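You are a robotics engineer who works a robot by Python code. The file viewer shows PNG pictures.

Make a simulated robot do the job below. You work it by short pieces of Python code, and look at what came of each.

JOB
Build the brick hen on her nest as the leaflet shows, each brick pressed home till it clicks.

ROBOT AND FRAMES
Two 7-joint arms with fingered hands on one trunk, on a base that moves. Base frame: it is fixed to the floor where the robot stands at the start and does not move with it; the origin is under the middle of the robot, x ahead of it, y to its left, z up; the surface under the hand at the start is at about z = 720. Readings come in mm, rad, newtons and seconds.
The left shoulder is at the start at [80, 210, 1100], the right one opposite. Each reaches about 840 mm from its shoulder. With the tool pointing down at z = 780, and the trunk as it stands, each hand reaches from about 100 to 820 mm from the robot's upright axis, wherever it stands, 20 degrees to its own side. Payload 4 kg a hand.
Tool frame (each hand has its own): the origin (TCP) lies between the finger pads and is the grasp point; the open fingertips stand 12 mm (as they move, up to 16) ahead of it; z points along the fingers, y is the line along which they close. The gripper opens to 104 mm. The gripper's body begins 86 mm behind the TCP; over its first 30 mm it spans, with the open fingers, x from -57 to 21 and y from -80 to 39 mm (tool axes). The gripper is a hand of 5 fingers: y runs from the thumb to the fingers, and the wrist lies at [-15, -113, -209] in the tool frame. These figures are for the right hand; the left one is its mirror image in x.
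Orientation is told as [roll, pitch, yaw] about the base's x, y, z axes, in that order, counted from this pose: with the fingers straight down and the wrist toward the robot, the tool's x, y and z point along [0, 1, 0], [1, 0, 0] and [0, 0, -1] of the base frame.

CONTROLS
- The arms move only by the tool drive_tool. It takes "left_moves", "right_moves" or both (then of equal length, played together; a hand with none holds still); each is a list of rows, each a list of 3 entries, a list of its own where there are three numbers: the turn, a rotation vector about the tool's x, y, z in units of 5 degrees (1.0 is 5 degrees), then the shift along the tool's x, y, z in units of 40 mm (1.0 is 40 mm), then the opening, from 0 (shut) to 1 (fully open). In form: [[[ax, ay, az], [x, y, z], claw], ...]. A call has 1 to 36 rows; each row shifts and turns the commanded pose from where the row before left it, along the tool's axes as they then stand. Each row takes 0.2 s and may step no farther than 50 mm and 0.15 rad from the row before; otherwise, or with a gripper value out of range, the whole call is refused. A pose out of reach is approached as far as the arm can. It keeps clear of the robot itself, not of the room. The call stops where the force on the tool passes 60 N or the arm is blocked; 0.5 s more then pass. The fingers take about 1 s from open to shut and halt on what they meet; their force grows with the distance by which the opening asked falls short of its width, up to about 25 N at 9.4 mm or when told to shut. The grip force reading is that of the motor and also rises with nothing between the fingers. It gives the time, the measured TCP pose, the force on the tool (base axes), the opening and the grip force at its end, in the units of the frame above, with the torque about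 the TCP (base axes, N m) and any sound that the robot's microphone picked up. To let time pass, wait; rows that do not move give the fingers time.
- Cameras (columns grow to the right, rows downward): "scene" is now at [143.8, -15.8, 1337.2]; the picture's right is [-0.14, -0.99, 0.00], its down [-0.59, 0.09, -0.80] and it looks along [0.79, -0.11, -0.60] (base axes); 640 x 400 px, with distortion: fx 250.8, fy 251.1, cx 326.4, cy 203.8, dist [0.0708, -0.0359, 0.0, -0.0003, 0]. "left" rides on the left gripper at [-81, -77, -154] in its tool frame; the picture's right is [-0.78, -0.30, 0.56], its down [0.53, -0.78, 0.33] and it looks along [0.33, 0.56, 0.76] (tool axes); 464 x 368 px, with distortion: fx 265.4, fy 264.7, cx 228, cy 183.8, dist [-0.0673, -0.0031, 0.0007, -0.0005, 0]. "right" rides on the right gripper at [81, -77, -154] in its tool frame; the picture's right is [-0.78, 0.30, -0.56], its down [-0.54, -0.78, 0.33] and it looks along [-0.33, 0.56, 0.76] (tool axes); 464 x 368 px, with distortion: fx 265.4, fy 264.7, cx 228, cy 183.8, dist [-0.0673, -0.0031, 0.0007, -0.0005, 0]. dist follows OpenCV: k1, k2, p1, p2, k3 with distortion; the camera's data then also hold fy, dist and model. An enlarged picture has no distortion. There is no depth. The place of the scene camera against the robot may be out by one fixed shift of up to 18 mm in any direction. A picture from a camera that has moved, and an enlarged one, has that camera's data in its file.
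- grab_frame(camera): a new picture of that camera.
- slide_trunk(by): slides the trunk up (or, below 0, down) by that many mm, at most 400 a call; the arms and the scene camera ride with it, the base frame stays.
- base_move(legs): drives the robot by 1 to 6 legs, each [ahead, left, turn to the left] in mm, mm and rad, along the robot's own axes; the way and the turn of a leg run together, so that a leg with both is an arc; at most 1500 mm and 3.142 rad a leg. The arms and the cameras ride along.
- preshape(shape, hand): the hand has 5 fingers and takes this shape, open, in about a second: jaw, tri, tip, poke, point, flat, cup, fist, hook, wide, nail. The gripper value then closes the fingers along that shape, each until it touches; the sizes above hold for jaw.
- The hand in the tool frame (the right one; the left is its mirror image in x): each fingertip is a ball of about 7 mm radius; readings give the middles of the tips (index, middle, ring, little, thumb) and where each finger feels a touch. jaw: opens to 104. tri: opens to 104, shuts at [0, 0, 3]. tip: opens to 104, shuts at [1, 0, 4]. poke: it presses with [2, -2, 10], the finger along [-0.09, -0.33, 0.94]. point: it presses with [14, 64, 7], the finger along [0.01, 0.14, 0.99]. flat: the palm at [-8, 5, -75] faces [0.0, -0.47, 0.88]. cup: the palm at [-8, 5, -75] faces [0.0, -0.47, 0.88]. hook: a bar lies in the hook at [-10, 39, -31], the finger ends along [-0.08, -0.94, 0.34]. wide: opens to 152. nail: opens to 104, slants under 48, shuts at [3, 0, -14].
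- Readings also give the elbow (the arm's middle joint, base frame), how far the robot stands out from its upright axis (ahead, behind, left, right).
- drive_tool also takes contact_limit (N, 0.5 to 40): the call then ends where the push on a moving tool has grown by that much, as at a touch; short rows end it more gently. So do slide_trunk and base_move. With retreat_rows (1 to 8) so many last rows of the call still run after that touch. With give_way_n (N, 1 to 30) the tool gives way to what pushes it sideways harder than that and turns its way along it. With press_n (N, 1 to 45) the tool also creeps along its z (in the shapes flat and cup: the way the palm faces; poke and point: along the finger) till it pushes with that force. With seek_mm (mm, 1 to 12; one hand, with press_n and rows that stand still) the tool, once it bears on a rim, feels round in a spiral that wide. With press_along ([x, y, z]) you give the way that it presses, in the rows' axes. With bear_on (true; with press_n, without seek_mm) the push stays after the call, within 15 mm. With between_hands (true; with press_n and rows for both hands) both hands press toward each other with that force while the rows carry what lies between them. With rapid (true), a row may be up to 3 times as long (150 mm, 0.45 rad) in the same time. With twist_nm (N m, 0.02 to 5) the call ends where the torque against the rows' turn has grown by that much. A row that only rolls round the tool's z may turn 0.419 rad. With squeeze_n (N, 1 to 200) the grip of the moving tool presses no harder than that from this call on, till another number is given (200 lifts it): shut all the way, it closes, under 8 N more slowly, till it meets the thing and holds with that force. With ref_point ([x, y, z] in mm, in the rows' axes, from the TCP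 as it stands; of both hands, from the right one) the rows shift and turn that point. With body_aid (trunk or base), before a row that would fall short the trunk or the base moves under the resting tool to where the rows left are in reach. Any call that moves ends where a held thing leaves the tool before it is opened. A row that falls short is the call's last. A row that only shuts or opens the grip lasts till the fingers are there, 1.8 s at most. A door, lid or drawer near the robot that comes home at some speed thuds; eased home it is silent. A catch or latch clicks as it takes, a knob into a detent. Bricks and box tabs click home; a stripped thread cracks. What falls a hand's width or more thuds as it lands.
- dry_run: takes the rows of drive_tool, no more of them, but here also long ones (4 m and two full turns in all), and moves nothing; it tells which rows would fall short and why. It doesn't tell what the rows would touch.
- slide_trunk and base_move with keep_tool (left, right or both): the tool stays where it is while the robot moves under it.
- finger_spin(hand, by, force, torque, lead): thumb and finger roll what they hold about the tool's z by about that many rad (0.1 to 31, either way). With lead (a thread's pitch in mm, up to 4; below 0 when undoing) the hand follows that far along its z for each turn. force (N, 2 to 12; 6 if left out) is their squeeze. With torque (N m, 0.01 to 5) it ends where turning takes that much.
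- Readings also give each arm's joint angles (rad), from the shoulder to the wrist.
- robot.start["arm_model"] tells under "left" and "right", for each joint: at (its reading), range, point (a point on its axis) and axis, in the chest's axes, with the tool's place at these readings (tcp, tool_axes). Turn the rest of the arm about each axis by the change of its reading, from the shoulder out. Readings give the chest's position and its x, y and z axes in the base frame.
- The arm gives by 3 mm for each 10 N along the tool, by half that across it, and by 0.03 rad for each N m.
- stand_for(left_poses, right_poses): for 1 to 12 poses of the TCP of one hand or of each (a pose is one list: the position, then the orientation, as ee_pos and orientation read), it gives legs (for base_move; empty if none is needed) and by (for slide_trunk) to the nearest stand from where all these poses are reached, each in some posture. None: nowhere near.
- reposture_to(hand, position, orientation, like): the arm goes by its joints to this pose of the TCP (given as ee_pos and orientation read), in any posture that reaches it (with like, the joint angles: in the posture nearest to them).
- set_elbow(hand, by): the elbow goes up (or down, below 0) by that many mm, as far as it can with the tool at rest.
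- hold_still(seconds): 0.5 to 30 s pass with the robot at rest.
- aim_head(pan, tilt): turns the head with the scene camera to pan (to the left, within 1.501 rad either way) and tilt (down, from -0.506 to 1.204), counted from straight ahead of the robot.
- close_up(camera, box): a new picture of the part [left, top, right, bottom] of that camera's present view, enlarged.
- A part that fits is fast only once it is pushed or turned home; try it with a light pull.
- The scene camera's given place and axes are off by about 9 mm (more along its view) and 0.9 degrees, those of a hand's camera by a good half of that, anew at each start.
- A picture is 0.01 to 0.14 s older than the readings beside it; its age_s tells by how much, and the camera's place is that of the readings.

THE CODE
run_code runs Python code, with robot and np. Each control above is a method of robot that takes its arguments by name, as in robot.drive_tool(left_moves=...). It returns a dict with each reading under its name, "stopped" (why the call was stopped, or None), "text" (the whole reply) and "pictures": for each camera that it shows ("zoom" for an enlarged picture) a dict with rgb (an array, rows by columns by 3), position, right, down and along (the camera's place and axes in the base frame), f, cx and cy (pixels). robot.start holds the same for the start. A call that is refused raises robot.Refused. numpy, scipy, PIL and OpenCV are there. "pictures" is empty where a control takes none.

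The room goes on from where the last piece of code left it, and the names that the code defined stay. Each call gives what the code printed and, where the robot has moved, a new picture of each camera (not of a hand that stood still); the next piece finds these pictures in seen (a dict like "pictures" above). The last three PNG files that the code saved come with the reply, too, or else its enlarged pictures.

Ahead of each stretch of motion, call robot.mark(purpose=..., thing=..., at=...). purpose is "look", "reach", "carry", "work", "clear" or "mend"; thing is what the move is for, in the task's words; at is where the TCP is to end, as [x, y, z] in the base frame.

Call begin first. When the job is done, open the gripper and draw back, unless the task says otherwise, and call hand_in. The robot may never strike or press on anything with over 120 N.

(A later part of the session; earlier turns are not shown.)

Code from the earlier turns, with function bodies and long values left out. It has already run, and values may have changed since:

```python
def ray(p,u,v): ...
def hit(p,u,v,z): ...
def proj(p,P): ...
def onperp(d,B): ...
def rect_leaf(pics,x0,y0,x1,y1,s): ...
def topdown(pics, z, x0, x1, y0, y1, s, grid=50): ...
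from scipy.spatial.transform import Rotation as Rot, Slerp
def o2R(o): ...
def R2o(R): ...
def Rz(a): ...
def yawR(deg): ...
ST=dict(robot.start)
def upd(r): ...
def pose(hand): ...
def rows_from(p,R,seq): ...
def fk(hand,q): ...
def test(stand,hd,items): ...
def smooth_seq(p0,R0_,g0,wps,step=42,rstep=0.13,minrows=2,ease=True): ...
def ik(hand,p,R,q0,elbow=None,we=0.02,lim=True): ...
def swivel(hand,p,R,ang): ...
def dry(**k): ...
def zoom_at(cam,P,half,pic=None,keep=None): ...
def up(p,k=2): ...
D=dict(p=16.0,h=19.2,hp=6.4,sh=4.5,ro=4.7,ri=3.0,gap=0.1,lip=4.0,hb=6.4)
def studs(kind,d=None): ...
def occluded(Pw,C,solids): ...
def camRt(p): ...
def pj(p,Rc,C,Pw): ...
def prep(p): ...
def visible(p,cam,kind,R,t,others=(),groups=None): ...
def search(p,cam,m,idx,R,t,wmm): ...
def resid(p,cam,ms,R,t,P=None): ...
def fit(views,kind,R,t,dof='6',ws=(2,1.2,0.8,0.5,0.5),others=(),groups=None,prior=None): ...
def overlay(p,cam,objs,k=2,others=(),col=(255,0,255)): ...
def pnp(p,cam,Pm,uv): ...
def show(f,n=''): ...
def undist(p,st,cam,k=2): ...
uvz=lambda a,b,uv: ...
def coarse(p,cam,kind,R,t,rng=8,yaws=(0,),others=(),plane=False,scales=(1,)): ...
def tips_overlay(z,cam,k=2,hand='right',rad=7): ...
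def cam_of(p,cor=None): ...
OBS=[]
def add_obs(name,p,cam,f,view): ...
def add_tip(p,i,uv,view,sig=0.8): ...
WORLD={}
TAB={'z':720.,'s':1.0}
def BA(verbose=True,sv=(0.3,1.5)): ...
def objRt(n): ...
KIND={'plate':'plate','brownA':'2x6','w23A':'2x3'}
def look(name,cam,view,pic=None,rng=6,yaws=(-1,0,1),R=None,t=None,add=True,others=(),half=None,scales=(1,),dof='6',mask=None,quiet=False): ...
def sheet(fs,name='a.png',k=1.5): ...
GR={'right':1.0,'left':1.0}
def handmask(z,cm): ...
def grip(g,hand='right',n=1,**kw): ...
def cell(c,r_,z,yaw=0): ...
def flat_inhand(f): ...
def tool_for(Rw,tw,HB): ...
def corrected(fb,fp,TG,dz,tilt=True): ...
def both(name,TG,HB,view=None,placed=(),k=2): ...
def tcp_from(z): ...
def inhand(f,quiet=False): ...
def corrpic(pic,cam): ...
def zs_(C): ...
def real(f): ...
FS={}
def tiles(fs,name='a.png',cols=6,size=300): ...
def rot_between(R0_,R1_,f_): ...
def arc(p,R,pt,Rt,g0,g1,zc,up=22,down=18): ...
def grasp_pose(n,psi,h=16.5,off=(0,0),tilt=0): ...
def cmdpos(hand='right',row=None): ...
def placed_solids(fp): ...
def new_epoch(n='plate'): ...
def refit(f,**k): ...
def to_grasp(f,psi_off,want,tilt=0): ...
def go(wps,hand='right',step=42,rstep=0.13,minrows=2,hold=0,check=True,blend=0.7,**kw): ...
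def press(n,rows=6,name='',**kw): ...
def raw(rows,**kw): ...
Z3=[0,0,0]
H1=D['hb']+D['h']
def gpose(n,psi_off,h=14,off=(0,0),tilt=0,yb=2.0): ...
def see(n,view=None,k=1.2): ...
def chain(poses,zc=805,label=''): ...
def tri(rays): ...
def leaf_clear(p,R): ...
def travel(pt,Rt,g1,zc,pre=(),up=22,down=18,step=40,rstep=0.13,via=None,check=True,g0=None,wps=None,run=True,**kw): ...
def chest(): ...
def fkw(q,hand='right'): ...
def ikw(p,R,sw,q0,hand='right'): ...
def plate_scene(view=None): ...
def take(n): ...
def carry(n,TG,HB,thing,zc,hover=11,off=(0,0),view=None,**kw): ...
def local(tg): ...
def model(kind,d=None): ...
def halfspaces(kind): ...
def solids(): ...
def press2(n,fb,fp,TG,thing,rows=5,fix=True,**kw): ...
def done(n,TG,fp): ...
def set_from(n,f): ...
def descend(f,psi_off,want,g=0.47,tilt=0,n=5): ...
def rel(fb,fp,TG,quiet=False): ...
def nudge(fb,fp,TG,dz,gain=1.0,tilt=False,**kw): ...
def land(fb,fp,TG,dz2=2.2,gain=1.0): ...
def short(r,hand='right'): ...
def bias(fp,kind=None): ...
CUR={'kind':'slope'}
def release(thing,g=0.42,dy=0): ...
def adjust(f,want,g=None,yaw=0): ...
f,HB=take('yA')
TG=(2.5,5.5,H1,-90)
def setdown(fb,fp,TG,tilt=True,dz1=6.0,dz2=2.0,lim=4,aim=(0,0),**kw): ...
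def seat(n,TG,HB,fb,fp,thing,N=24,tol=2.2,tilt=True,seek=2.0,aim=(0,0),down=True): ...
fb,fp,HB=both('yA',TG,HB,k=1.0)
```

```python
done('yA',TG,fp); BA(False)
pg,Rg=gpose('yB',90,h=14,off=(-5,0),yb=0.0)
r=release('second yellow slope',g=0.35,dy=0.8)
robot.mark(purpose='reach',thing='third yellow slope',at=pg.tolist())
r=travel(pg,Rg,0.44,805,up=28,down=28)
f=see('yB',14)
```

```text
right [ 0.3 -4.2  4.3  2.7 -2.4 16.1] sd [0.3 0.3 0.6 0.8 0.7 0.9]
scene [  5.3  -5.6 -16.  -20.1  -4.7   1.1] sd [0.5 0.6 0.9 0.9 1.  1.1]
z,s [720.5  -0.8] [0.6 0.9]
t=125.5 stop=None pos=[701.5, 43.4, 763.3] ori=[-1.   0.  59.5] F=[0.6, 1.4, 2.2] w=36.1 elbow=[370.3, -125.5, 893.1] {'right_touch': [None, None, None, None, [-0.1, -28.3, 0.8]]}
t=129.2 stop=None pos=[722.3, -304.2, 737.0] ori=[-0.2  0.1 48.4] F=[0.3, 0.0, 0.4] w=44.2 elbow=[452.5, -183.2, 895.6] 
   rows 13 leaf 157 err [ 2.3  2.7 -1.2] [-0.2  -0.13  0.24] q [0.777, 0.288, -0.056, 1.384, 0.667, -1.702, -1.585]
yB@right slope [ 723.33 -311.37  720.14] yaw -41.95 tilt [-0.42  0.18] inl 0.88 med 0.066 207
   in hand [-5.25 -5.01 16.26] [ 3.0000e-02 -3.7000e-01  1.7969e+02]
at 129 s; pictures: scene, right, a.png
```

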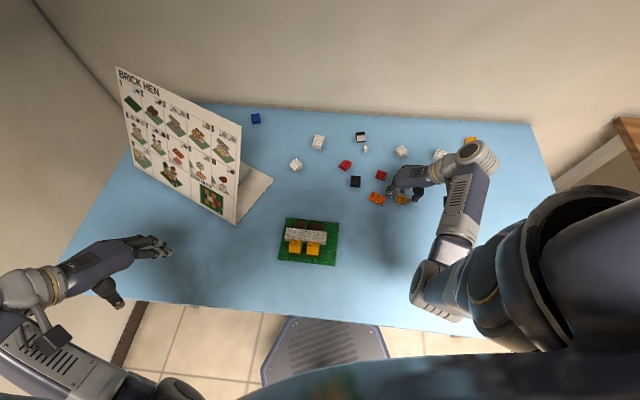

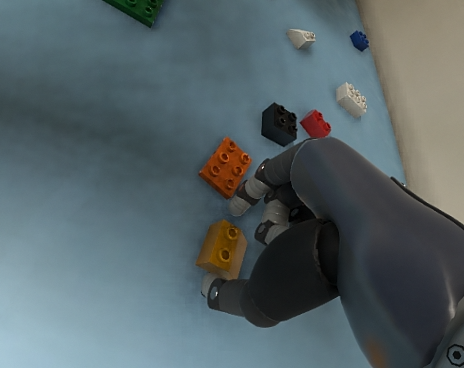

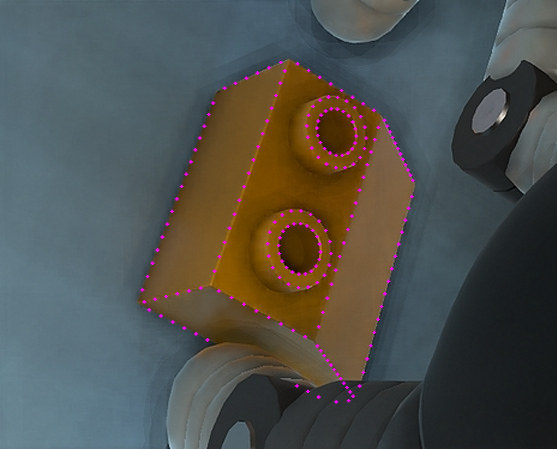

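```python
def take(n,f=None,want=None):
    rows=[]
    if f is not None:
        set_from(n,f); d=inhand(f,True)[1]-np.array(want,float)
        if np.abs(d[:2]).max()>2.2 or abs(d[2])>1.6: rows=[(Z3,d*0.85,GR['right']),(Z3,Z3,0.37)]
    r=raw(rows+[(Z3,Z3,0)]); f=look(n,'right',None,rng=4,mask=handmask,add=False,dof='xyz' if KIND[n]=='egg' else '6'); HB=inhand(f)
    if ST['right_shape']=='tip' and KIND[n]!='egg':   # a two-finger pinch squares the brick once it is lifted
        a=np.degrees(np.arctan2(HB[0][1,0],HB[0][0,0])); da=(a+45)%90-45; HB=(Rz(np.radians(-da*0.9))@HB[0],HB[1])
    return f,HB
f,HB=take('yB',f,(-3,0,17.5))
TG=(2.5,1.5,H1,90)
fb,fp,HB=carry('yB',TG,HB,'third yellow slope',818,off=(0,5),view=15,up=30,hover=12)
```

```text
t=130.7 stop=None pos=[720.7, -309.7, 738.2] ori=[-0.2 -0.1 48.3] F=[0.2, -0.6, 0.2] w=29.7 elbow=[453.9, -186.5, 895.2] {'right_touch': [[0.1, 14.4, 2.5], None, None, None, [0.2, -16.3, 2.4]]}
yB@right slope [ 721.34 -312.27  720.7 ] yaw -42.17 tilt [-1.19 -0.54] inl 0.93 med 0.065 148
   in hand [-2.91 -2.15 16.8 ] [  1.09  -0.39 179.48]
   to [752.1  14.5 762.2] [ 0.4  1.1 60.1]
t=134.1 stop=None pos=[751.5, 16.1, 777.3] ori=[ 0.5  0.8 60.1] F=[0.5, 0.1, 1.0] w=25.2 elbow=[429.9, -145.3, 892.1] {'right_touch': [[1.7, 14.0, 4.0], None, None, None, [1.7, -17.1, 2.8]]}
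   rows 14 leaf 127 err [-0.6  1.6  3.1] [ 0.31 -0.03  0.05] q [0.194, 0.134, -0.475, 1.71, 0.536, -1.403, -0.824]
yB@right slope [754.82  14.49 757.24] yaw -30.18 tilt [0.6 0. ] inl 0.83 med 0.065 156
   in hand [-2.47 -0.81 19.06] [4.3000e-01 3.0000e-02 1.7992e+02]
plate@right build [706.39  -1.31 720.5 ] yaw -119.33 tilt [ 0.06 -0.03] inl 0.71 med 0.145 2111
   brick - target (plate axes): [-5.5   2.44 11.78] [-0.46 -0.3  -0.85]
at 134 s; pictures: scene, right, a.png
```

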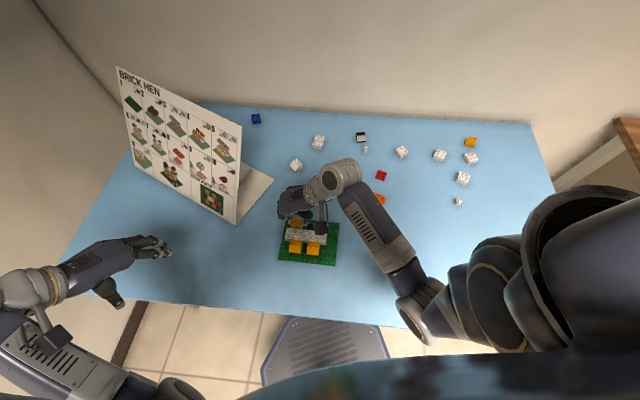

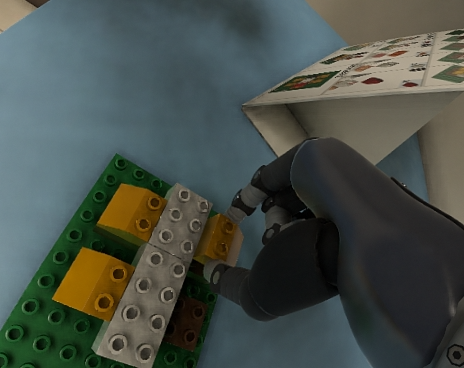

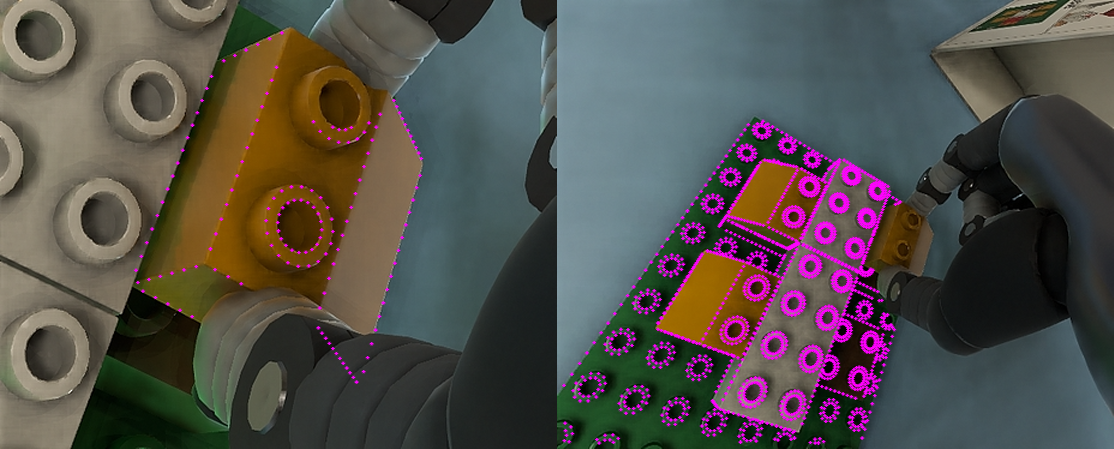

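```python
def handmask2(z,cm):
    z2=dict(z); st=dict(z['st']); T_=np.array(st['right_fingertips'],float)
    T_[0]+=[0,7,-7]; T_[1]+=[0,7,-7]; st['right_fingertips']=T_.tolist(); z2['st']=st
    return handmask(z2,cm)
def both(name,TG,HB,view=None,placed=(),k=1.2):
    Rp=robot.grab_frame(camera='right')['pictures']['right']; p,R=tcp_from(Rp); kind=KIND[name]
    fp=look('plate','right',view,Rp,rng=6,mask=handmask,others=[(kind,R@HB[0],p+R@HB[1])],add=view is not None,quiet=True)
    fb=look(name,'right',view,Rp,R=R@HB[0],t=p+R@HB[1],rng=3,mask=handmask2,add=False,others=[('build',fp['R'],fp['t'])],quiet=True,dof='xyz' if kind=='egg' else '6')
    print('   plate',fp['t'].round(1),round(fp['yaw'],2),fp['tilt'],'inl',round(fp['inl'],2),'| brick inl',round(fb['inl'],2),fb['n'],end='')
    H2=inhand(fb); rel(fb,fp,TG); sheet([fb,fp],'a.png',k); return fb,fp,H2
WORLD['plate']=np.array([*real(fp)[:2],fp['yaw']])
HB=(HB[0],np.array([-2.5,-1.5,17.0]))
fb,fp,HB=both('yB',TG,HB,k=1.5)
```

```text
plate [706.4  -1.3 720.5] -119.34 [ 0.06 -0.04] inl 0.69 | brick inl 0.86 196   in hand [-2.05 -1.14 18.35] [  0.39   0.2  179.84]
   brick - target (plate axes): [-5.14  2.02 12.51] [-0.62 -0.35 -0.92]
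at 134 s; pictures: a.png
```

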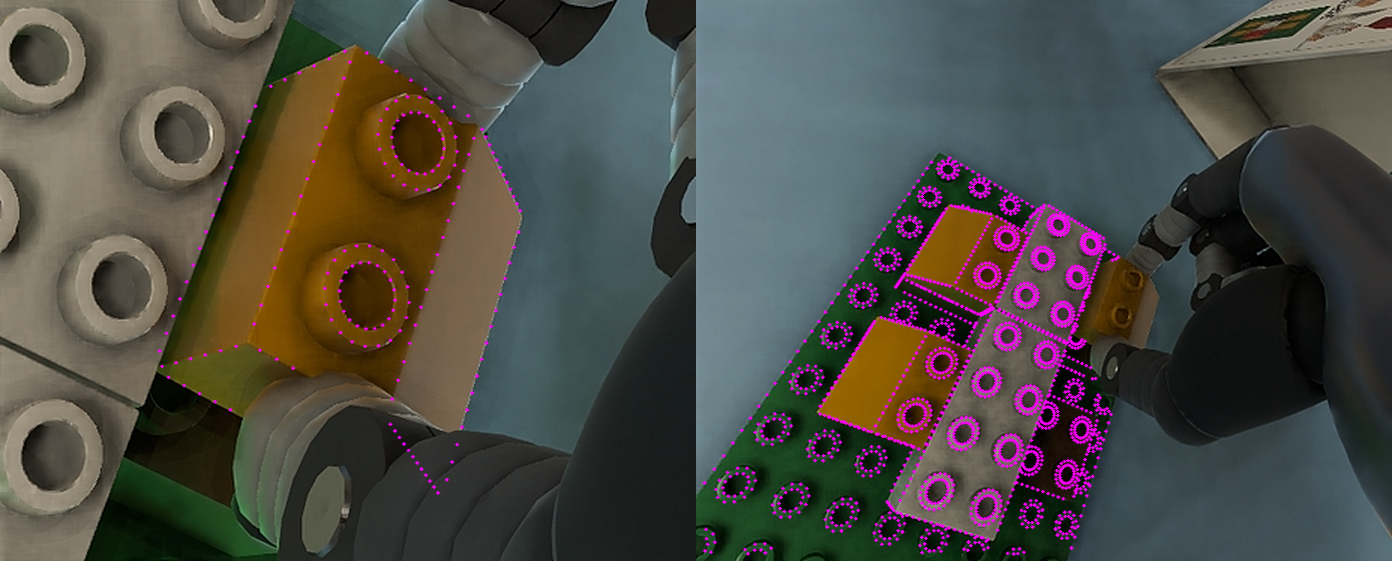

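```python
def seat(n,TG,HB,fb,fp,thing,N=24,tol=2.4,tilt=True,aim=(0,0),down=True,rows=5):
    WORLD['plate']=np.array([*real(fp)[:2],fp['yaw']]); CUR['kind']=KIND[n]
    if down:
        r=setdown(fb,fp,TG,tilt=tilt,aim=aim)
        fb,fp,HB=both(n,TG,HB,k=1.0)
    t,e=rel(fb,fp,TG); off=np.linalg.norm(t[:2]-bias(fp)); print('   off',round(off,2))
    if off>tol or t[2]>6.2 or (abs(e[2])>3 and KIND[n]!='egg') or max(abs(e[:2]))>3: print('NOT PRESSED'); return fb,fp,HB,False
    if off<0.8 or t[2]<3.2: r=press2(N,fb,fp,TG,thing,rows=rows,fix=False)
    else: r=press2(N,fb,fp,TG,thing,rows=3,fix=False,seek_mm=off+0.7)
    fb,fp,HB=both(n,TG,HB,k=1.0); t,e=rel(fb,fp,TG)
    ok=r.get('heard')=='click' and abs(t[2])<1.3; print('OK' if ok else 'NO CLICK'); return fb,fp,HB,ok
fb,fp,HB,ok=seat('yB',TG,HB,fb,fp,'third yellow slope',aim=(0,0.2))
```

```text
t=135.2 stop=None pos=[749.0, 12.5, 766.8] ori=[-0.3  0.8 60.8] F=[-0.1, -1.1, 1.6] w=25.5 elbow=[424.6, -144.2, 892.4] {'right_touch': [[1.4, 15.4, 3.2], None, None, None, [2.2, -16.9, 1.5]]}
   e0 [0.3 1.5 1. ]
   plate [705.8  -2.9 721.5] -119.47 [ 0.01 -0.02] inl 0.65 | brick inl 0.93 156   in hand [-1.69 -1.73 17.28] [ 1.300e-01 -4.400e-01  1.797e+02]
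   brick - target (plate axes): [-0.    0.67  3.52] [ 0.8  -0.56 -0.1 ]
   off 0.4
t=136.3 stop=None pos=[748.7, 12.4, 762.0] ori=[-0.3  0.2 60.8] F=[-4.4, -1.6, 24.0] w=26.5 elbow=[420.2, -143.4, 889.9] {'right_touch': [[1.5, 14.0, 3.1], None, None, None, [1.6, -17.0, 2.3]], 'heard': 'click'}
   plate [706.3  -1.7 721.6] -119.5 [ 0.05 -0.03] inl 0.68 | brick inl 0.89 167   in hand [-2.06 -1.8  16.06] [  0.22  -0.44 179.56]
   brick - target (plate axes): [-0.26  0.93 -0.31] [ 0.86  0.08 -0.12]
OK
at 136 s; pictures: scene, right, a.png
```

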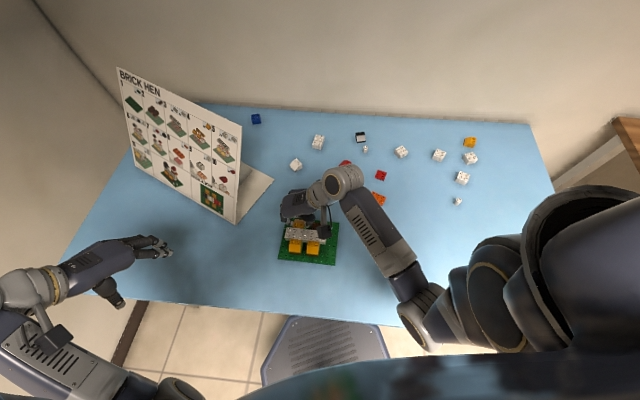

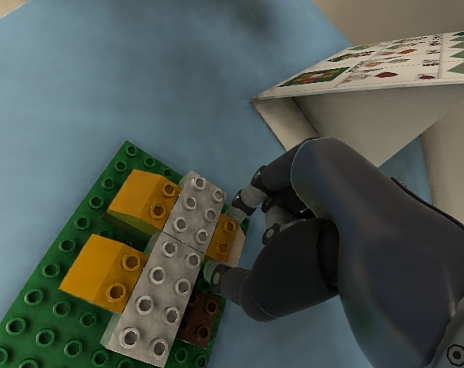

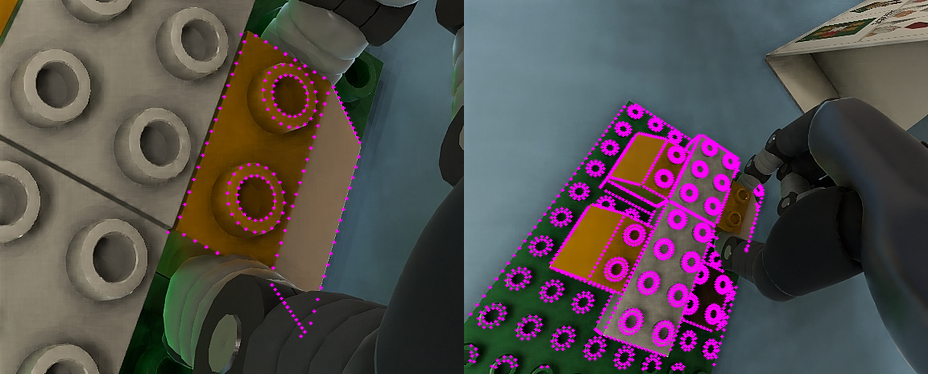

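```python
done('yB',TG,fp)
pg,Rg=gpose('yC',-90,h=15,off=(-4,0),yb=0.5)
r=release('third yellow slope')
robot.mark(purpose='reach',thing='fourth yellow slope',at=pg.tolist())
p,R=pose('right'); d=(pg-p)*[1,1,0]
wps=[(p+[0,0,26],R,0.42),(p+d*0.05+[0,0,48],rot_between(R,Rg,0.04),0.44),(np.r_[(p+d*0.9)[:2],pg[2]+76],rot_between(R,Rg,0.95),0.45),(pg+[0,0,72],Rg,0.45)]
r=travel(pg+[0,0,72],Rg,0.45,805,wps=wps)
r=upd(robot.slide_trunk(by=-45)); short(r); print(r['chest position'])
f=see('yC',16); fp=plate_scene(16)
```

```text
t=138.4 stop=None pos=[750.7, 11.8, 761.7] ori=[ 0.1  0.6 61. ] F=[0.0, 0.0, -0.4] w=44.4 elbow=[423.0, -143.3, 891.9] 
t=143.1 stop=None pos=[824.9, -641.1, 809.9] ori=[  0.2   0.1 -43.9] F=[-0.5, 0.4, 0.8] w=46.8 elbow=[560.6, -323.7, 1012.9] 
   rows 20 leaf 131 err [-1.7 -0.4 -1.3] [ 0.24 -0.08 -0.18] q [0.824, 1.012, 0.094, 0.51, 0.077, -0.89, -0.255]
t=144.2 stop=None pos=[825.8, -639.8, 765.4] ori=[  0.1   0.1 -43.9] F=[-0.1, -1.1, -0.3] w=46.8 elbow=[562.1, -326.7, 971.6] 
[355.1, 83.5, 1147.9]
yC@right slope [ 827.12 -640.6   719.69] yaw 46.37 tilt [-0.24  0.  ] inl 0.88 med 0.061 205
   in hand [-0.44  1.65 45.68] [-0.18  0.03  0.33]
plate@scene build [708.73  -3.97 720.54] yaw -117.53 tilt [ 0.31 -0.  ] inl 0.83 med 0.096 2995
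at 144 s; pictures: scene, right, left, a.png
```

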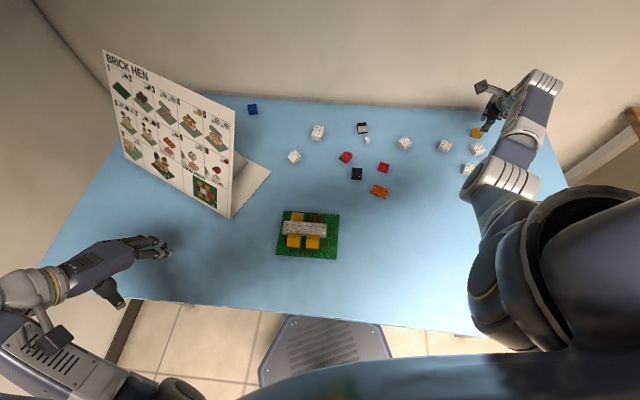

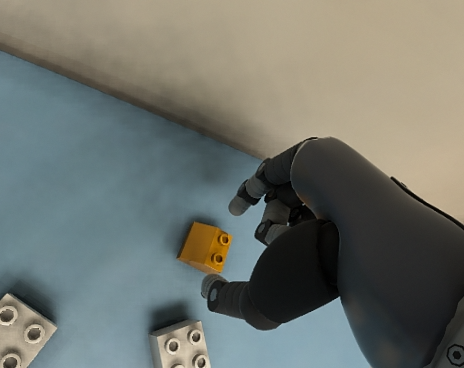

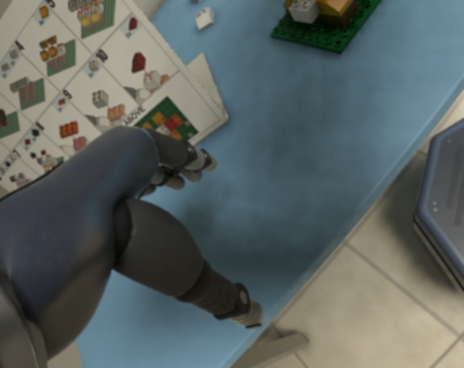

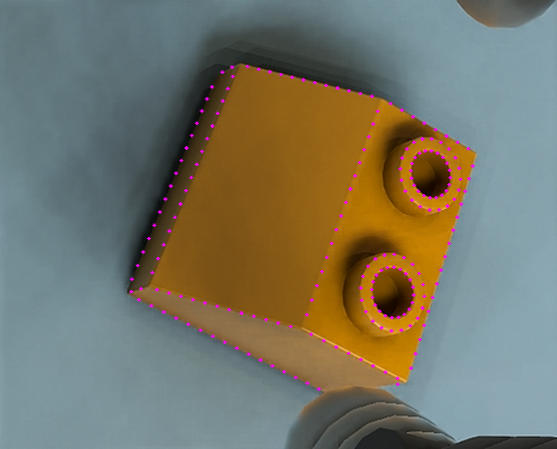

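```python
new_epoch(); 
last=OBS[-1]; last['name']='plate'
r=descend(f,-90,(4.3,0,18.8),g=0.44,n=3)
f=see('yC')
f,HB=take('yC',f,(4.3,0,18.5))
TG=(5.5,1.5,H1,90)
fb,fp,HB=carry('yC',TG,HB,'fourth yellow slope',818,off=(1.5,5),view=17,up=35,hover=13)
```

```text
t=145.8 stop=None pos=[824.6, -644.0, 737.8] ori=[  0.1   0.1 -43.4] F=[0.3, 1.1, -0.1] w=46.8 elbow=[562.3, -326.9, 979.4] 
yC@right slope [ 827.48 -641.35  719.84] yaw 46.45 tilt [-0.39  0.05] inl 0.9 med 0.073 210
   in hand [ 4.3   0.   18.72] [-0.36 -0.19 -0.12]
t=147.1 stop=None pos=[824.9, -643.5, 737.5] ori=[  0.1   0.2 -43.4] F=[0.2, -0.4, -0.2] w=29.0 elbow=[562.3, -326.9, 979.4] {'right_touch': [[-0.6, 14.1, 2.9], None, None, None, [-0.5, -17.3, 3.1]]}
yC@right slope [ 826.03 -639.85  720.43] yaw 47.04 tilt [-1.51  0.73] inl 0.92 med 0.073 185
   in hand [ 3.9  -1.95 17.91] [-1.67 -0.45  0.46]
   to [728.8 -37.  763.3] [  -0.5    1.7 -117.6]
t=152.6 stop=None pos=[727.7, -38.7, 771.8] ori=[-1.000e-01  1.200e+00 -1.175e+02] F=[0.5, -0.5, 0.8] w=23.7 elbow=[465.2, 94.1, 958.3] {'right_touch': [[0.5, 15.2, 2.4], None, None, None, [-0.8, -17.0, 1.4]]}
   rows 21 leaf 91 err [-1.1 -1.7 -4.5] [-0.6  -0.14  0.11] q [-1.347, 0.897, 1.361, 1.395, -1.459, -1.859, 1.897]
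   plate [708.9  -4.1 720.9] -117.66 [-0.11 -0.1 ] inl 0.55 | brick inl 0.94 194   in hand [ 3.49 -1.65 17.43] [-0.21  0.76  1.1 ]
   brick - target (plate axes): [3.78 3.95 8.79] [-0.95  0.89  1.27]
at 153 s; pictures: scene, right, a.png
```

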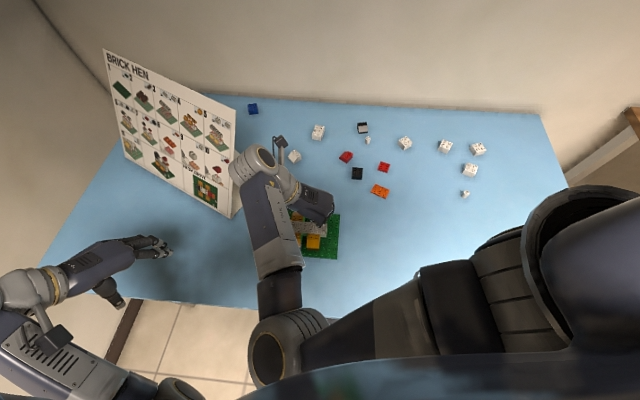

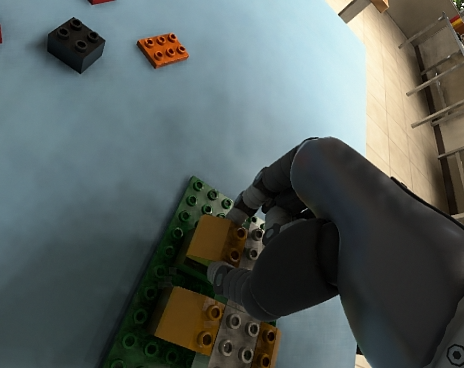

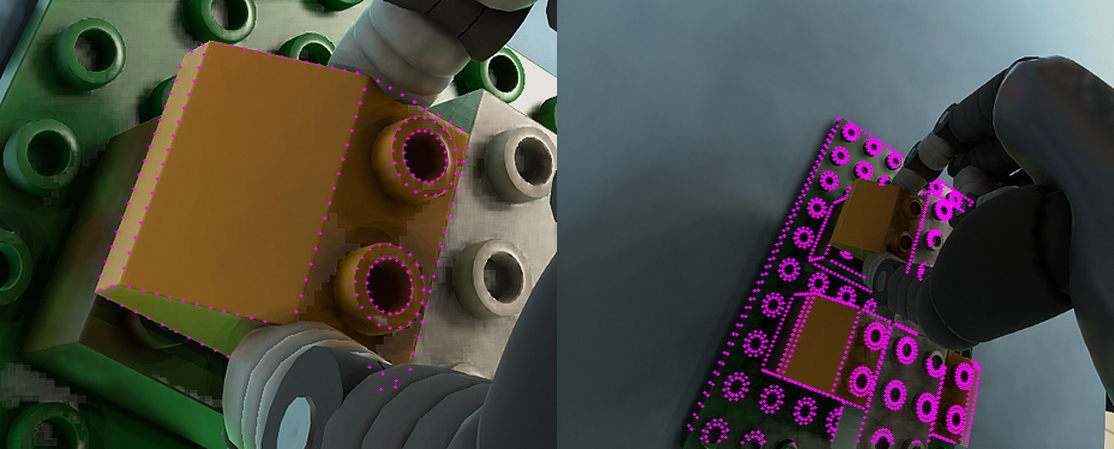

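```python
fb,fp,HB,ok=seat('yC',TG,HB,fb,fp,'fourth yellow slope',aim=(0,0.2))
```

```text
t=153.6 stop=None pos=[724.9, -32.7, 766.4] ori=[   1.     0.3 -118.8] F=[1.1, 1.5, 1.9] w=24.1 elbow=[463.0, 108.8, 973.1] {'right_touch': [[0.1, 14.7, 4.9], None, None, None, [0.3, -16.6, 1.9]]}
   e0 [-2.  -1.8 -0. ]
   plate [710.5  -3.8 721. ] -117.86 [-0.12 -0.04] inl 0.54 | brick inl 0.95 192   in hand [ 4.43 -1.55 17.22] [-0.12 -0.27  0.72]
   brick - target (plate axes): [ 0.21 -0.39  2.89] [ 1.07  0.06 -0.27]
   off 0.23
t=154.8 stop=None pos=[725.1, -32.1, 760.8] ori=[   1.3    0.3 -118.8] F=[0.5, -0.5, 23.1] w=24.4 elbow=[465.0, 104.7, 970.1] {'right_touch': [[-0.4, 15.1, 2.8], None, None, None, [0.1, -16.7, 2.0]], 'heard': 'click'}
   plate [710.7  -3.8 721.3] -117.91 [-0.14 -0.15] inl 0.54 | brick inl 0.96 153   in hand [ 3.66 -0.77 16.46] [-0.79  1.14  1.22]
   brick - target (plate axes): [ 0.75 -0.72 -1.25] [ 0.06 -0.66  0.27]
OK
at 155 s; pictures: scene, right, a.png
```

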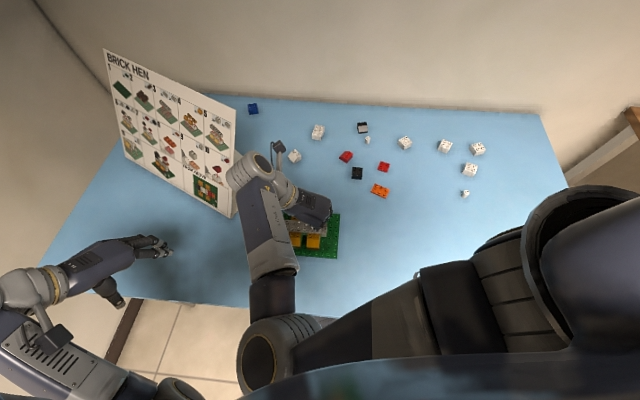

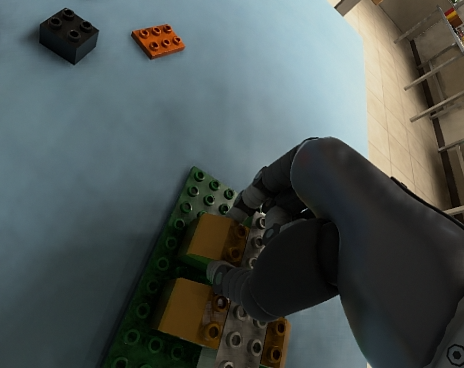

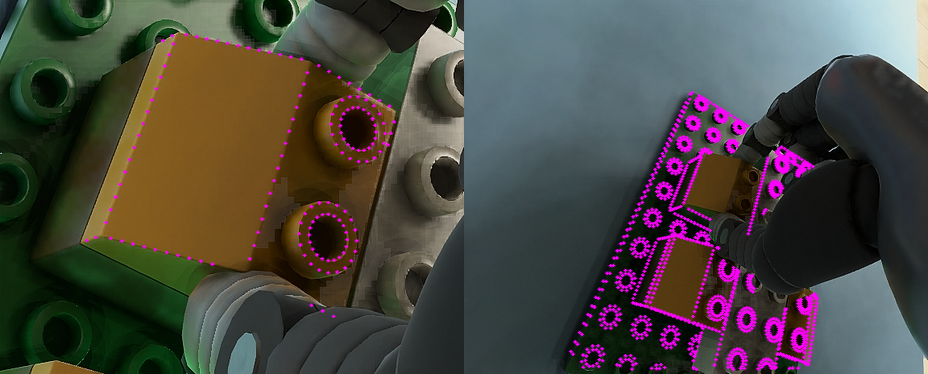

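```python
done('yC',TG,fp); BA(False)
H2=D['hb']+2*D['h']+0.3
pg,Rg=gpose('w23B',0,h=14,yb=1.0)
r=release('fourth yellow slope',g=0.35,dy=0.8)
robot.mark(purpose='reach',thing='second white 2x3 brick',at=pg.tolist())
r=travel(pg,Rg,0.63,808,up=30,down=28)
f=see('w23B',18)
```

```text
right [ 0.4 -4.   4.4  3.2 -2.5 15.7] sd [0.3 0.3 0.5 0.7 0.6 0.9]
scene [  5.7  -4.9 -16.1 -19.2  -5.2   1.2] sd [0.5 0.5 0.8 0.9 0.9 1.1]
z,s [ 7.203e+02 -3.000e-01] [0.6 0.9]
t=155.9 stop=None pos=[725.5, -34.4, 763.9] ori=[   0.9    0.5 -118.9] F=[-1.7, -1.5, 2.9] w=35.8 elbow=[461.3, 104.4, 968.5] {'right_touch': [None, None, None, None, [-1.0, -28.7, 0.8]]}
t=160.3 stop=None pos=[1037.2, -159.7, 738.3] ori=[ -0.1   0.  -36.6] F=[0.6, 0.3, 0.3] w=62.4 elbow=[651.3, -23.3, 995.8] 
   rows 16 leaf 35 err [1.9 0.  0.3] [-0.05  0.03  0.09] q [-0.454, 1.082, 1.208, 0.618, -1.346, -0.792, 0.581]
w23B@right 2x3 [1034.04 -159.06  719.27] yaw -36.56 tilt [-0.07  0.15] inl 0.92 med 0.067 378
   in hand [-1.56 -2.63 17.9 ] [-7.000e-02 -1.500e-01 -9.006e+01]
at 160 s; pictures: scene, right, a.png
```

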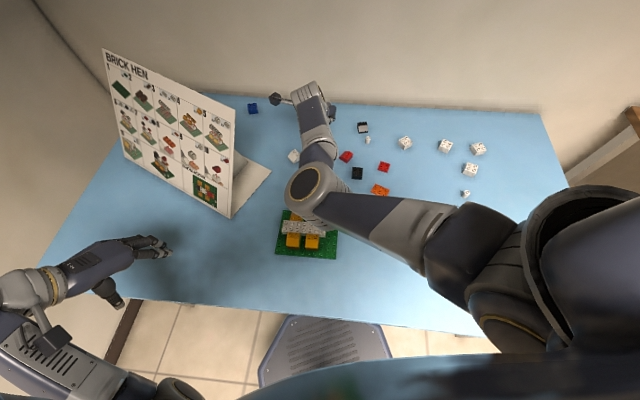

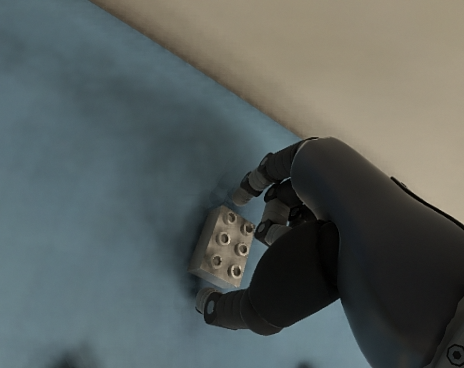

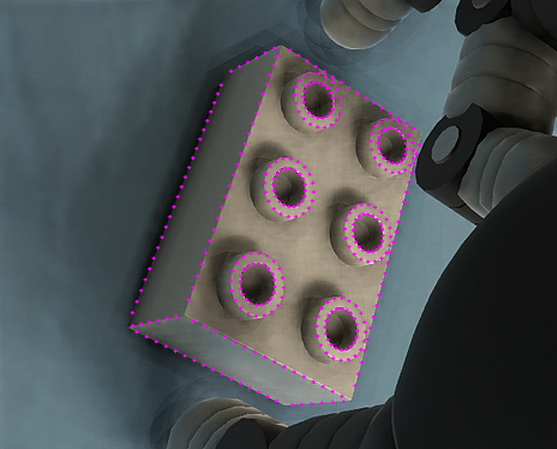

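```python
def take(n,f=None,want=None):
    rows=[]
    if f is not None:
        set_from(n,f); d=inhand(f,True)[1]-np.array(want,float)
        if abs(d[0])>2.2 or abs(d[1])>4 or abs(d[2])>1.6: rows=[(Z3,d*0.85,GR['right']),(Z3,Z3,GR['right']-0.07)]
    r=raw(rows+[(Z3,Z3,0)]); f=look(n,'right',None,rng=4,mask=handmask2,add=False,dof='xyz' if KIND[n]=='egg' else '6'); HB=inhand(f)
    if ST['right_shape']=='tip' and KIND[n]!='egg':
        a=np.degrees(np.arctan2(HB[0][1,0],HB[0][0,0])); da=(a+45)%90-45; HB=(Rz(np.radians(-da*0.9))@HB[0],HB[1])
    return f,HB
fp=plate_scene()
f,HB=take('w23B',f,(0,-1,17.5))
for yw in(0,180):
    pt,Rt=tool_for(*cell(4,3.5,H2,yw),HB); print(yw,np.degrees(R2o(Rt)).round(1))
    try: travel(pt+[0,0,12],Rt,0,825,up=35,run=False)
    except RuntimeError as e: print(e)
```

```text
plate@scene build [709.58  -1.77 720.7 ] yaw -117.71 tilt [0.28 0.01] inl 0.64 med 0.113 3003
t=161.6 stop=None pos=[1037.2, -159.6, 738.4] ori=[ -0.1   0.  -36.6] F=[-0.2, -0.1, -0.5] w=42.6 elbow=[651.3, -23.3, 995.8] {'right_touch': [[-1.0, 23.1, 2.9], None, None, None, [0.5, -25.2, 2.6]]}
w23B@right 2x3 [1035.09 -159.88  719.4 ] yaw -36.75 tilt [-0.38  0.35] inl 0.86 med 0.066 360
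   in hand [-1.74 -1.27 17.83] [-5.000e-02 -5.300e-01 -9.024e+01]
0 [   0.     0.5 -117.7]
ok 16 15
180 [ 0.   0.5 62.3]
ok 18 57
at 162 s; pictures: scene, right, 448_zoom.png, 451_zoom.png
```

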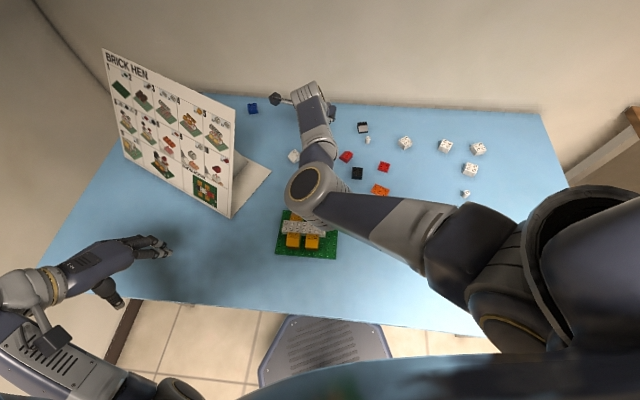

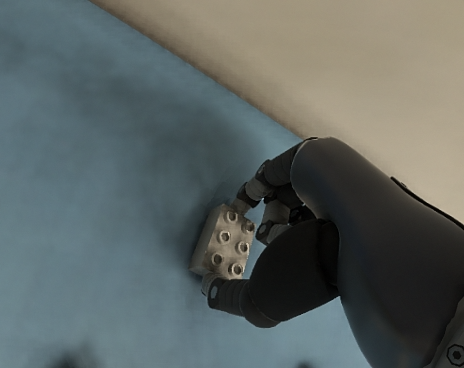

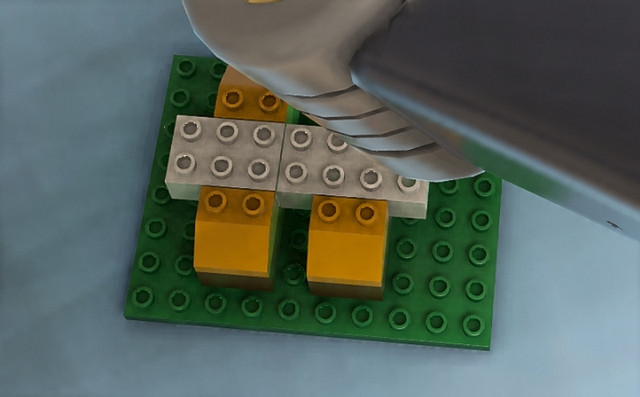

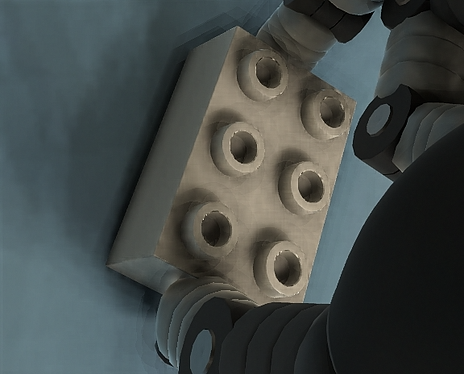

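```python
TG=(4,3.5,H2,180)
fb,fp,HB=carry('w23B',TG,HB,'second white 2x3 brick',825,view=19,up=35,hover=12)
t,e=rel(fb,fp,TG)
if np.abs(t[:2]).max()<7 and fb['inl']>0.7: fb,fp,HB,ok=seat('w23B',TG,HB,fb,fp,'second white 2x3 brick',N=30)
```

```text
to [712.4   7.4 782.4] [ 0.   0.5 62.3]
t=165.7 stop=None pos=[713.4, 8.9, 794.1] ori=[ 0.2  0.7 62.4] F=[-1.0, 0.6, 0.1] w=37.8 elbow=[437.0, 69.9, 925.7] {'right_touch': [[-0.8, 22.8, 3.4], None, None, None, [-1.4, -24.6, 3.2]]}
   rows 18 leaf 57 err [ 1.   1.5 -0.3] [-0.06  0.23  0.08] q [-1.438, 0.726, 1.672, 1.965, -0.093, -1.806, -1.501]
   plate [709.6  -2.3 720.6] -117.64 [ 0.14 -0.06] inl 0.65 | brick inl 0.85 359   in hand [-2.53 -0.82 18.13] [ -0.6   -0.46 -89.52]
   brick - target (plate axes): [-2.04  0.31 11.14] [ 0.51 -0.13  0.55]
t=167.2 stop=stopped in row 3 ( touch pos=[712.0, 6.9, 786.4] ori=[ 0.2  0.3 61.9] F=[-1.4, 0.6, 1.5] w=37.5 elbow=[435.9, 69.7, 919.5] {'right_touch': [[-1.3, 23.5, 4.5], None, None, None, [-1.3, -24.0, 2.9]]}
   e0 [ 0.7  0.9 -0.1]
   plate [709.7  -1.8 721.2] -117.63 [ 0.19 -0.11] inl 0.65 | brick inl 0.85 362   in hand [-2.57 -0.7  18.  ] [ -1.16  -0.4  -89.51]
   brick - target (plate axes): [-0.18  0.32  2.99] [1.03 0.2  0.05]
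   off 0.14
t=168.3 stop=None pos=[711.5, 7.4, 779.8] ori=[-0.2 -0.2 61.7] F=[0.9, -3.2, 27.1] w=38.4 elbow=[429.8, 66.0, 921.3] {'right_touch': [[-0.5, 23.7, 3.1], None, None, None, [-0.3, -24.9, 2.6]], 'heard': 'click'}
   plate [709.3  -2.8 719.3] -117.57 [0.16 0.03] inl 0.65 | brick inl 0.86 344   in hand [-2.71 -1.26 15.94] [ 5.000e-02 -8.000e-02 -8.947e+01]
   brick - target (plate axes): [-0.26  0.43 -0.42] [ 0.33  0.28 -0.01]
OK
at 168 s; pictures: scene, right, a.png
```

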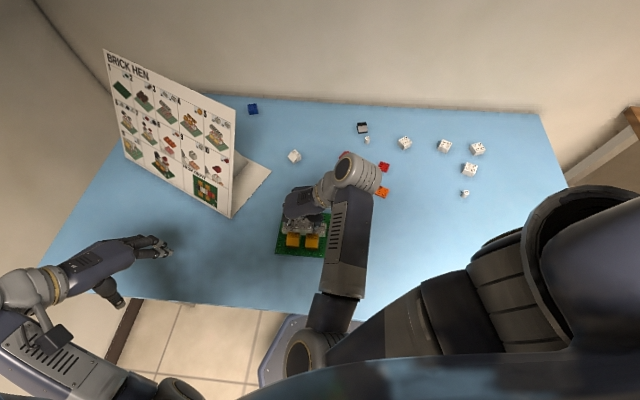

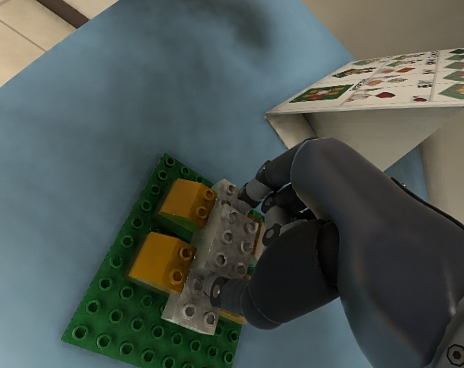

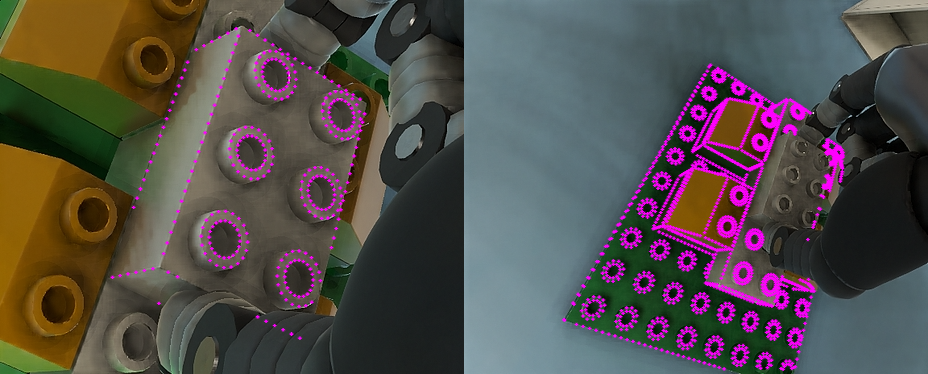

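```python
H2=D['hb']+2*D['h']+0.1
done('w23B',(4,3.5,H2,180),fp)
def fetch(n,psi_off,thing,prev,zc,h=14.5,off=(0,0),g=0.47,grel=0.42,view=None,up=28,tilt=0,dy=0,yb=1.0):
    pg,Rg=gpose(n,psi_off,h=h,off=off,yb=yb,tilt=tilt)
    if prev: release(prev,g=grel,dy=dy)
    robot.mark(purpose='reach',thing=thing,at=pg.tolist())
    travel(pg,Rg,g,zc,up=up,down=28)
    return see(n,view)
f=fetch('w22d',-90,'white 2x2 brick','second white 2x3 brick',825,grel=0.57,view=20)
fp=plate_scene()
```

```text
t=170.4 stop=None pos=[711.4, 6.0, 781.4] ori=[ 0.7  0.3 62. ] F=[-0.4, 0.0, 0.2] w=59.3 elbow=[432.1, 64.7, 917.6] 
t=175.8 stop=None pos=[714.9, -522.0, 739.6] ori=[  0.1  -0.1 -50.9] F=[-0.4, 0.2, -0.7] w=48.2 elbow=[637.9, -143.6, 946.8] 
   rows 21 leaf 165 err [0.8 2.2 1.1] [-0.01 -0.08 -0.21] q [0.04, 0.86, 1.504, 1.424, -0.41, -1.033, -0.798]
w22d@right 2x2 [ 712.43 -525.39  719.1 ] yaw 38.98 tilt [-0.18  0.17] inl 0.91 med 0.053 274
   in hand [-3.9   1.41 18.81] [-0.15 -0.06 -0.1 ]
plate@scene build [708.85  -2.25 720.7 ] yaw -118.1 tilt [0.23 0.01] inl 0.8 med 0.11 3000
at 176 s; pictures: scene, right, a.png
```

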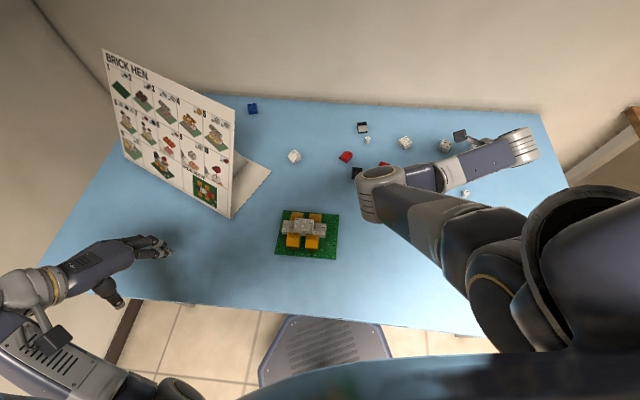

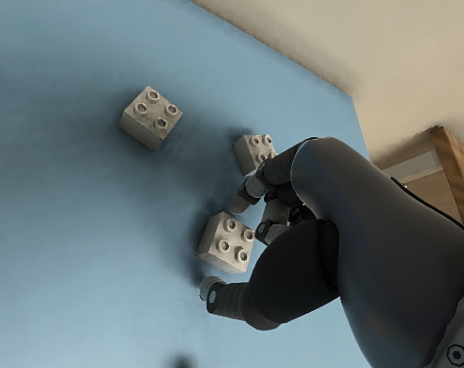

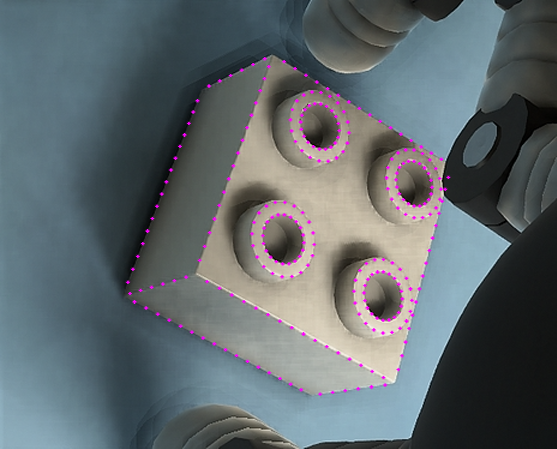

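```python
BA(False)
for n in('w22b',):
    g=look(n,'right',20,seen['right'],rng=6,mask=handmask); set_from(n,g)
for n in('w22a','kslope','rslope','wslope','egg1'):
    R_,t_=objRt(n); g=look(n,'scene',None,seen['scene'],rng=6,add=False,dof='xy' if KIND[n]=='egg' else 'xyyaw'); print('      was',WORLD[n].round(1)); set_from(n,g)
g=refit(FS['w22c']); g=fit([(g['z'],g['cam'])],'2x2',Rz(np.radians(g['yaw'])),np.r_[g['t'][:2],TAB['z']],dof='xyyaw',ws=(3,2,1.2,0.8,0.5)); show(g); WORLD['w22c'][:2]=g['t'][:2]
fp=plate_scene()
f,HB=take('w22d',f,(1.5,-0.5,18))
def yaw_for(HB,TG3,psi,sym=90):
    best=min(range(0,360,sym),key=lambda yw:abs((np.degrees(R2o(tool_for(*cell(*TG3,yw),HB)[1])[2])-psi+180)%360-180)); return (*TG3,best)
TG=yaw_for(HB,(1.5,3.5,H2),-28)
fb,fp,HB=carry('w22d',TG,HB,'white 2x2 brick',836,off=(-6,0),view=21,up=40,hover=12)
```

```text
right [ 0.4 -4.   4.4  3.1 -2.4 15.5] sd [0.3 0.3 0.5 0.7 0.6 0.8]
scene [  5.8  -4.9 -16.  -19.2  -5.3   1. ] sd [0.5 0.5 0.8 0.9 0.9 1. ]
z,s [ 7.202e+02 -4.000e-01] [0.6 0.8]
w22b@right 2x2 [ 818.19 -511.3   719.29] yaw 35.49 tilt [-0.01  0.28] inl 0.96 med 0.049 246
w22a@scene 2x2 [ 881.16 -402.37  720.22] yaw 8.39 tilt [0. 0.] inl 0.8 med 0.136 269
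      was [ 881.1 -402.1    8.5]
kslope@scene slope [ 996.21 -306.56  720.22] yaw 166.23 tilt [0. 0.] inl 0.67 med 0.165 204
      was [ 993.4 -303.1  166.4]
rslope@scene slope [ 907.77 -204.16  720.22] yaw 28.68 tilt [0. 0.] inl 0.88 med 0.102 214
      was [ 904.6 -202.    29.2]
wslope@scene slope [968.71 -52.39 720.22] yaw 105.97 tilt [0. 0.] inl 0.73 med 0.125 210
      was [969.4 -51.6 106.3]
egg1@scene egg [ 939.5  -296.8   720.22] yaw 1.0 tilt [0. 0.] inl 0.68 med 0.144 82
      was [ 936.9 -293.8    0. ]
 2x2 [ 769.   -596.08  720.22] yaw -8.07 tilt [0. 0.] inl 0.62 med 0.206 269
plate@scene build [709.02  -2.35 720.35] yaw -118.08 tilt [0.25 0.02] inl 0.82 med 0.1 3000
t=178.0 stop=None pos=[713.0, -527.3, 738.6] ori=[  0.1   0.1 -50.9] F=[0.5, 0.4, 0.5] w=23.0 elbow=[639.9, -146.1, 951.6] {'right_touch': [[0.2, 15.1, 4.5], None, None, None, [-0.6, -16.2, 3.4]]}
w22d@right 2x2 [ 713.48 -524.55  720.35] yaw 39.13 tilt [-0.67  0.6 ] inl 0.89 med 0.051 256
   in hand [ 1.85 -0.81 18.07] [-0.79 -0.1  -0.02]
   to [734.4  43.2 782.4] [ -0.1   0.8 -28.1]
t=183.7 stop=None pos=[733.9, 42.9, 796.4] ori=[  0.1   0.5 -28.2] F=[-0.9, -0.7, -0.2] w=22.6 elbow=[408.0, -53.3, 858.2] {'right_touch': [[-0.8, 14.6, 3.6], None, None, None, [0.5, -16.7, 2.7]]}
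   rows 20 leaf 140 err [-0.5 -0.3  2. ] [-0.02 -0.37 -0.11] q [-1.581, 0.307, 0.84, 1.833, -0.798, -1.658, 0.899]
   plate [707.3  -1.7 720.1] -118.12 [ 0.16 -0.25] inl 0.66 | brick inl 0.88 255   in hand [ 1.64 -0.8  18.01] [-0.31  0.28  0.78]
   brick - target (plate axes): [-5.11  0.42 12.76] [-0.05 -0.45  0.59]
at 184 s; pictures: scene, right, a.png
```

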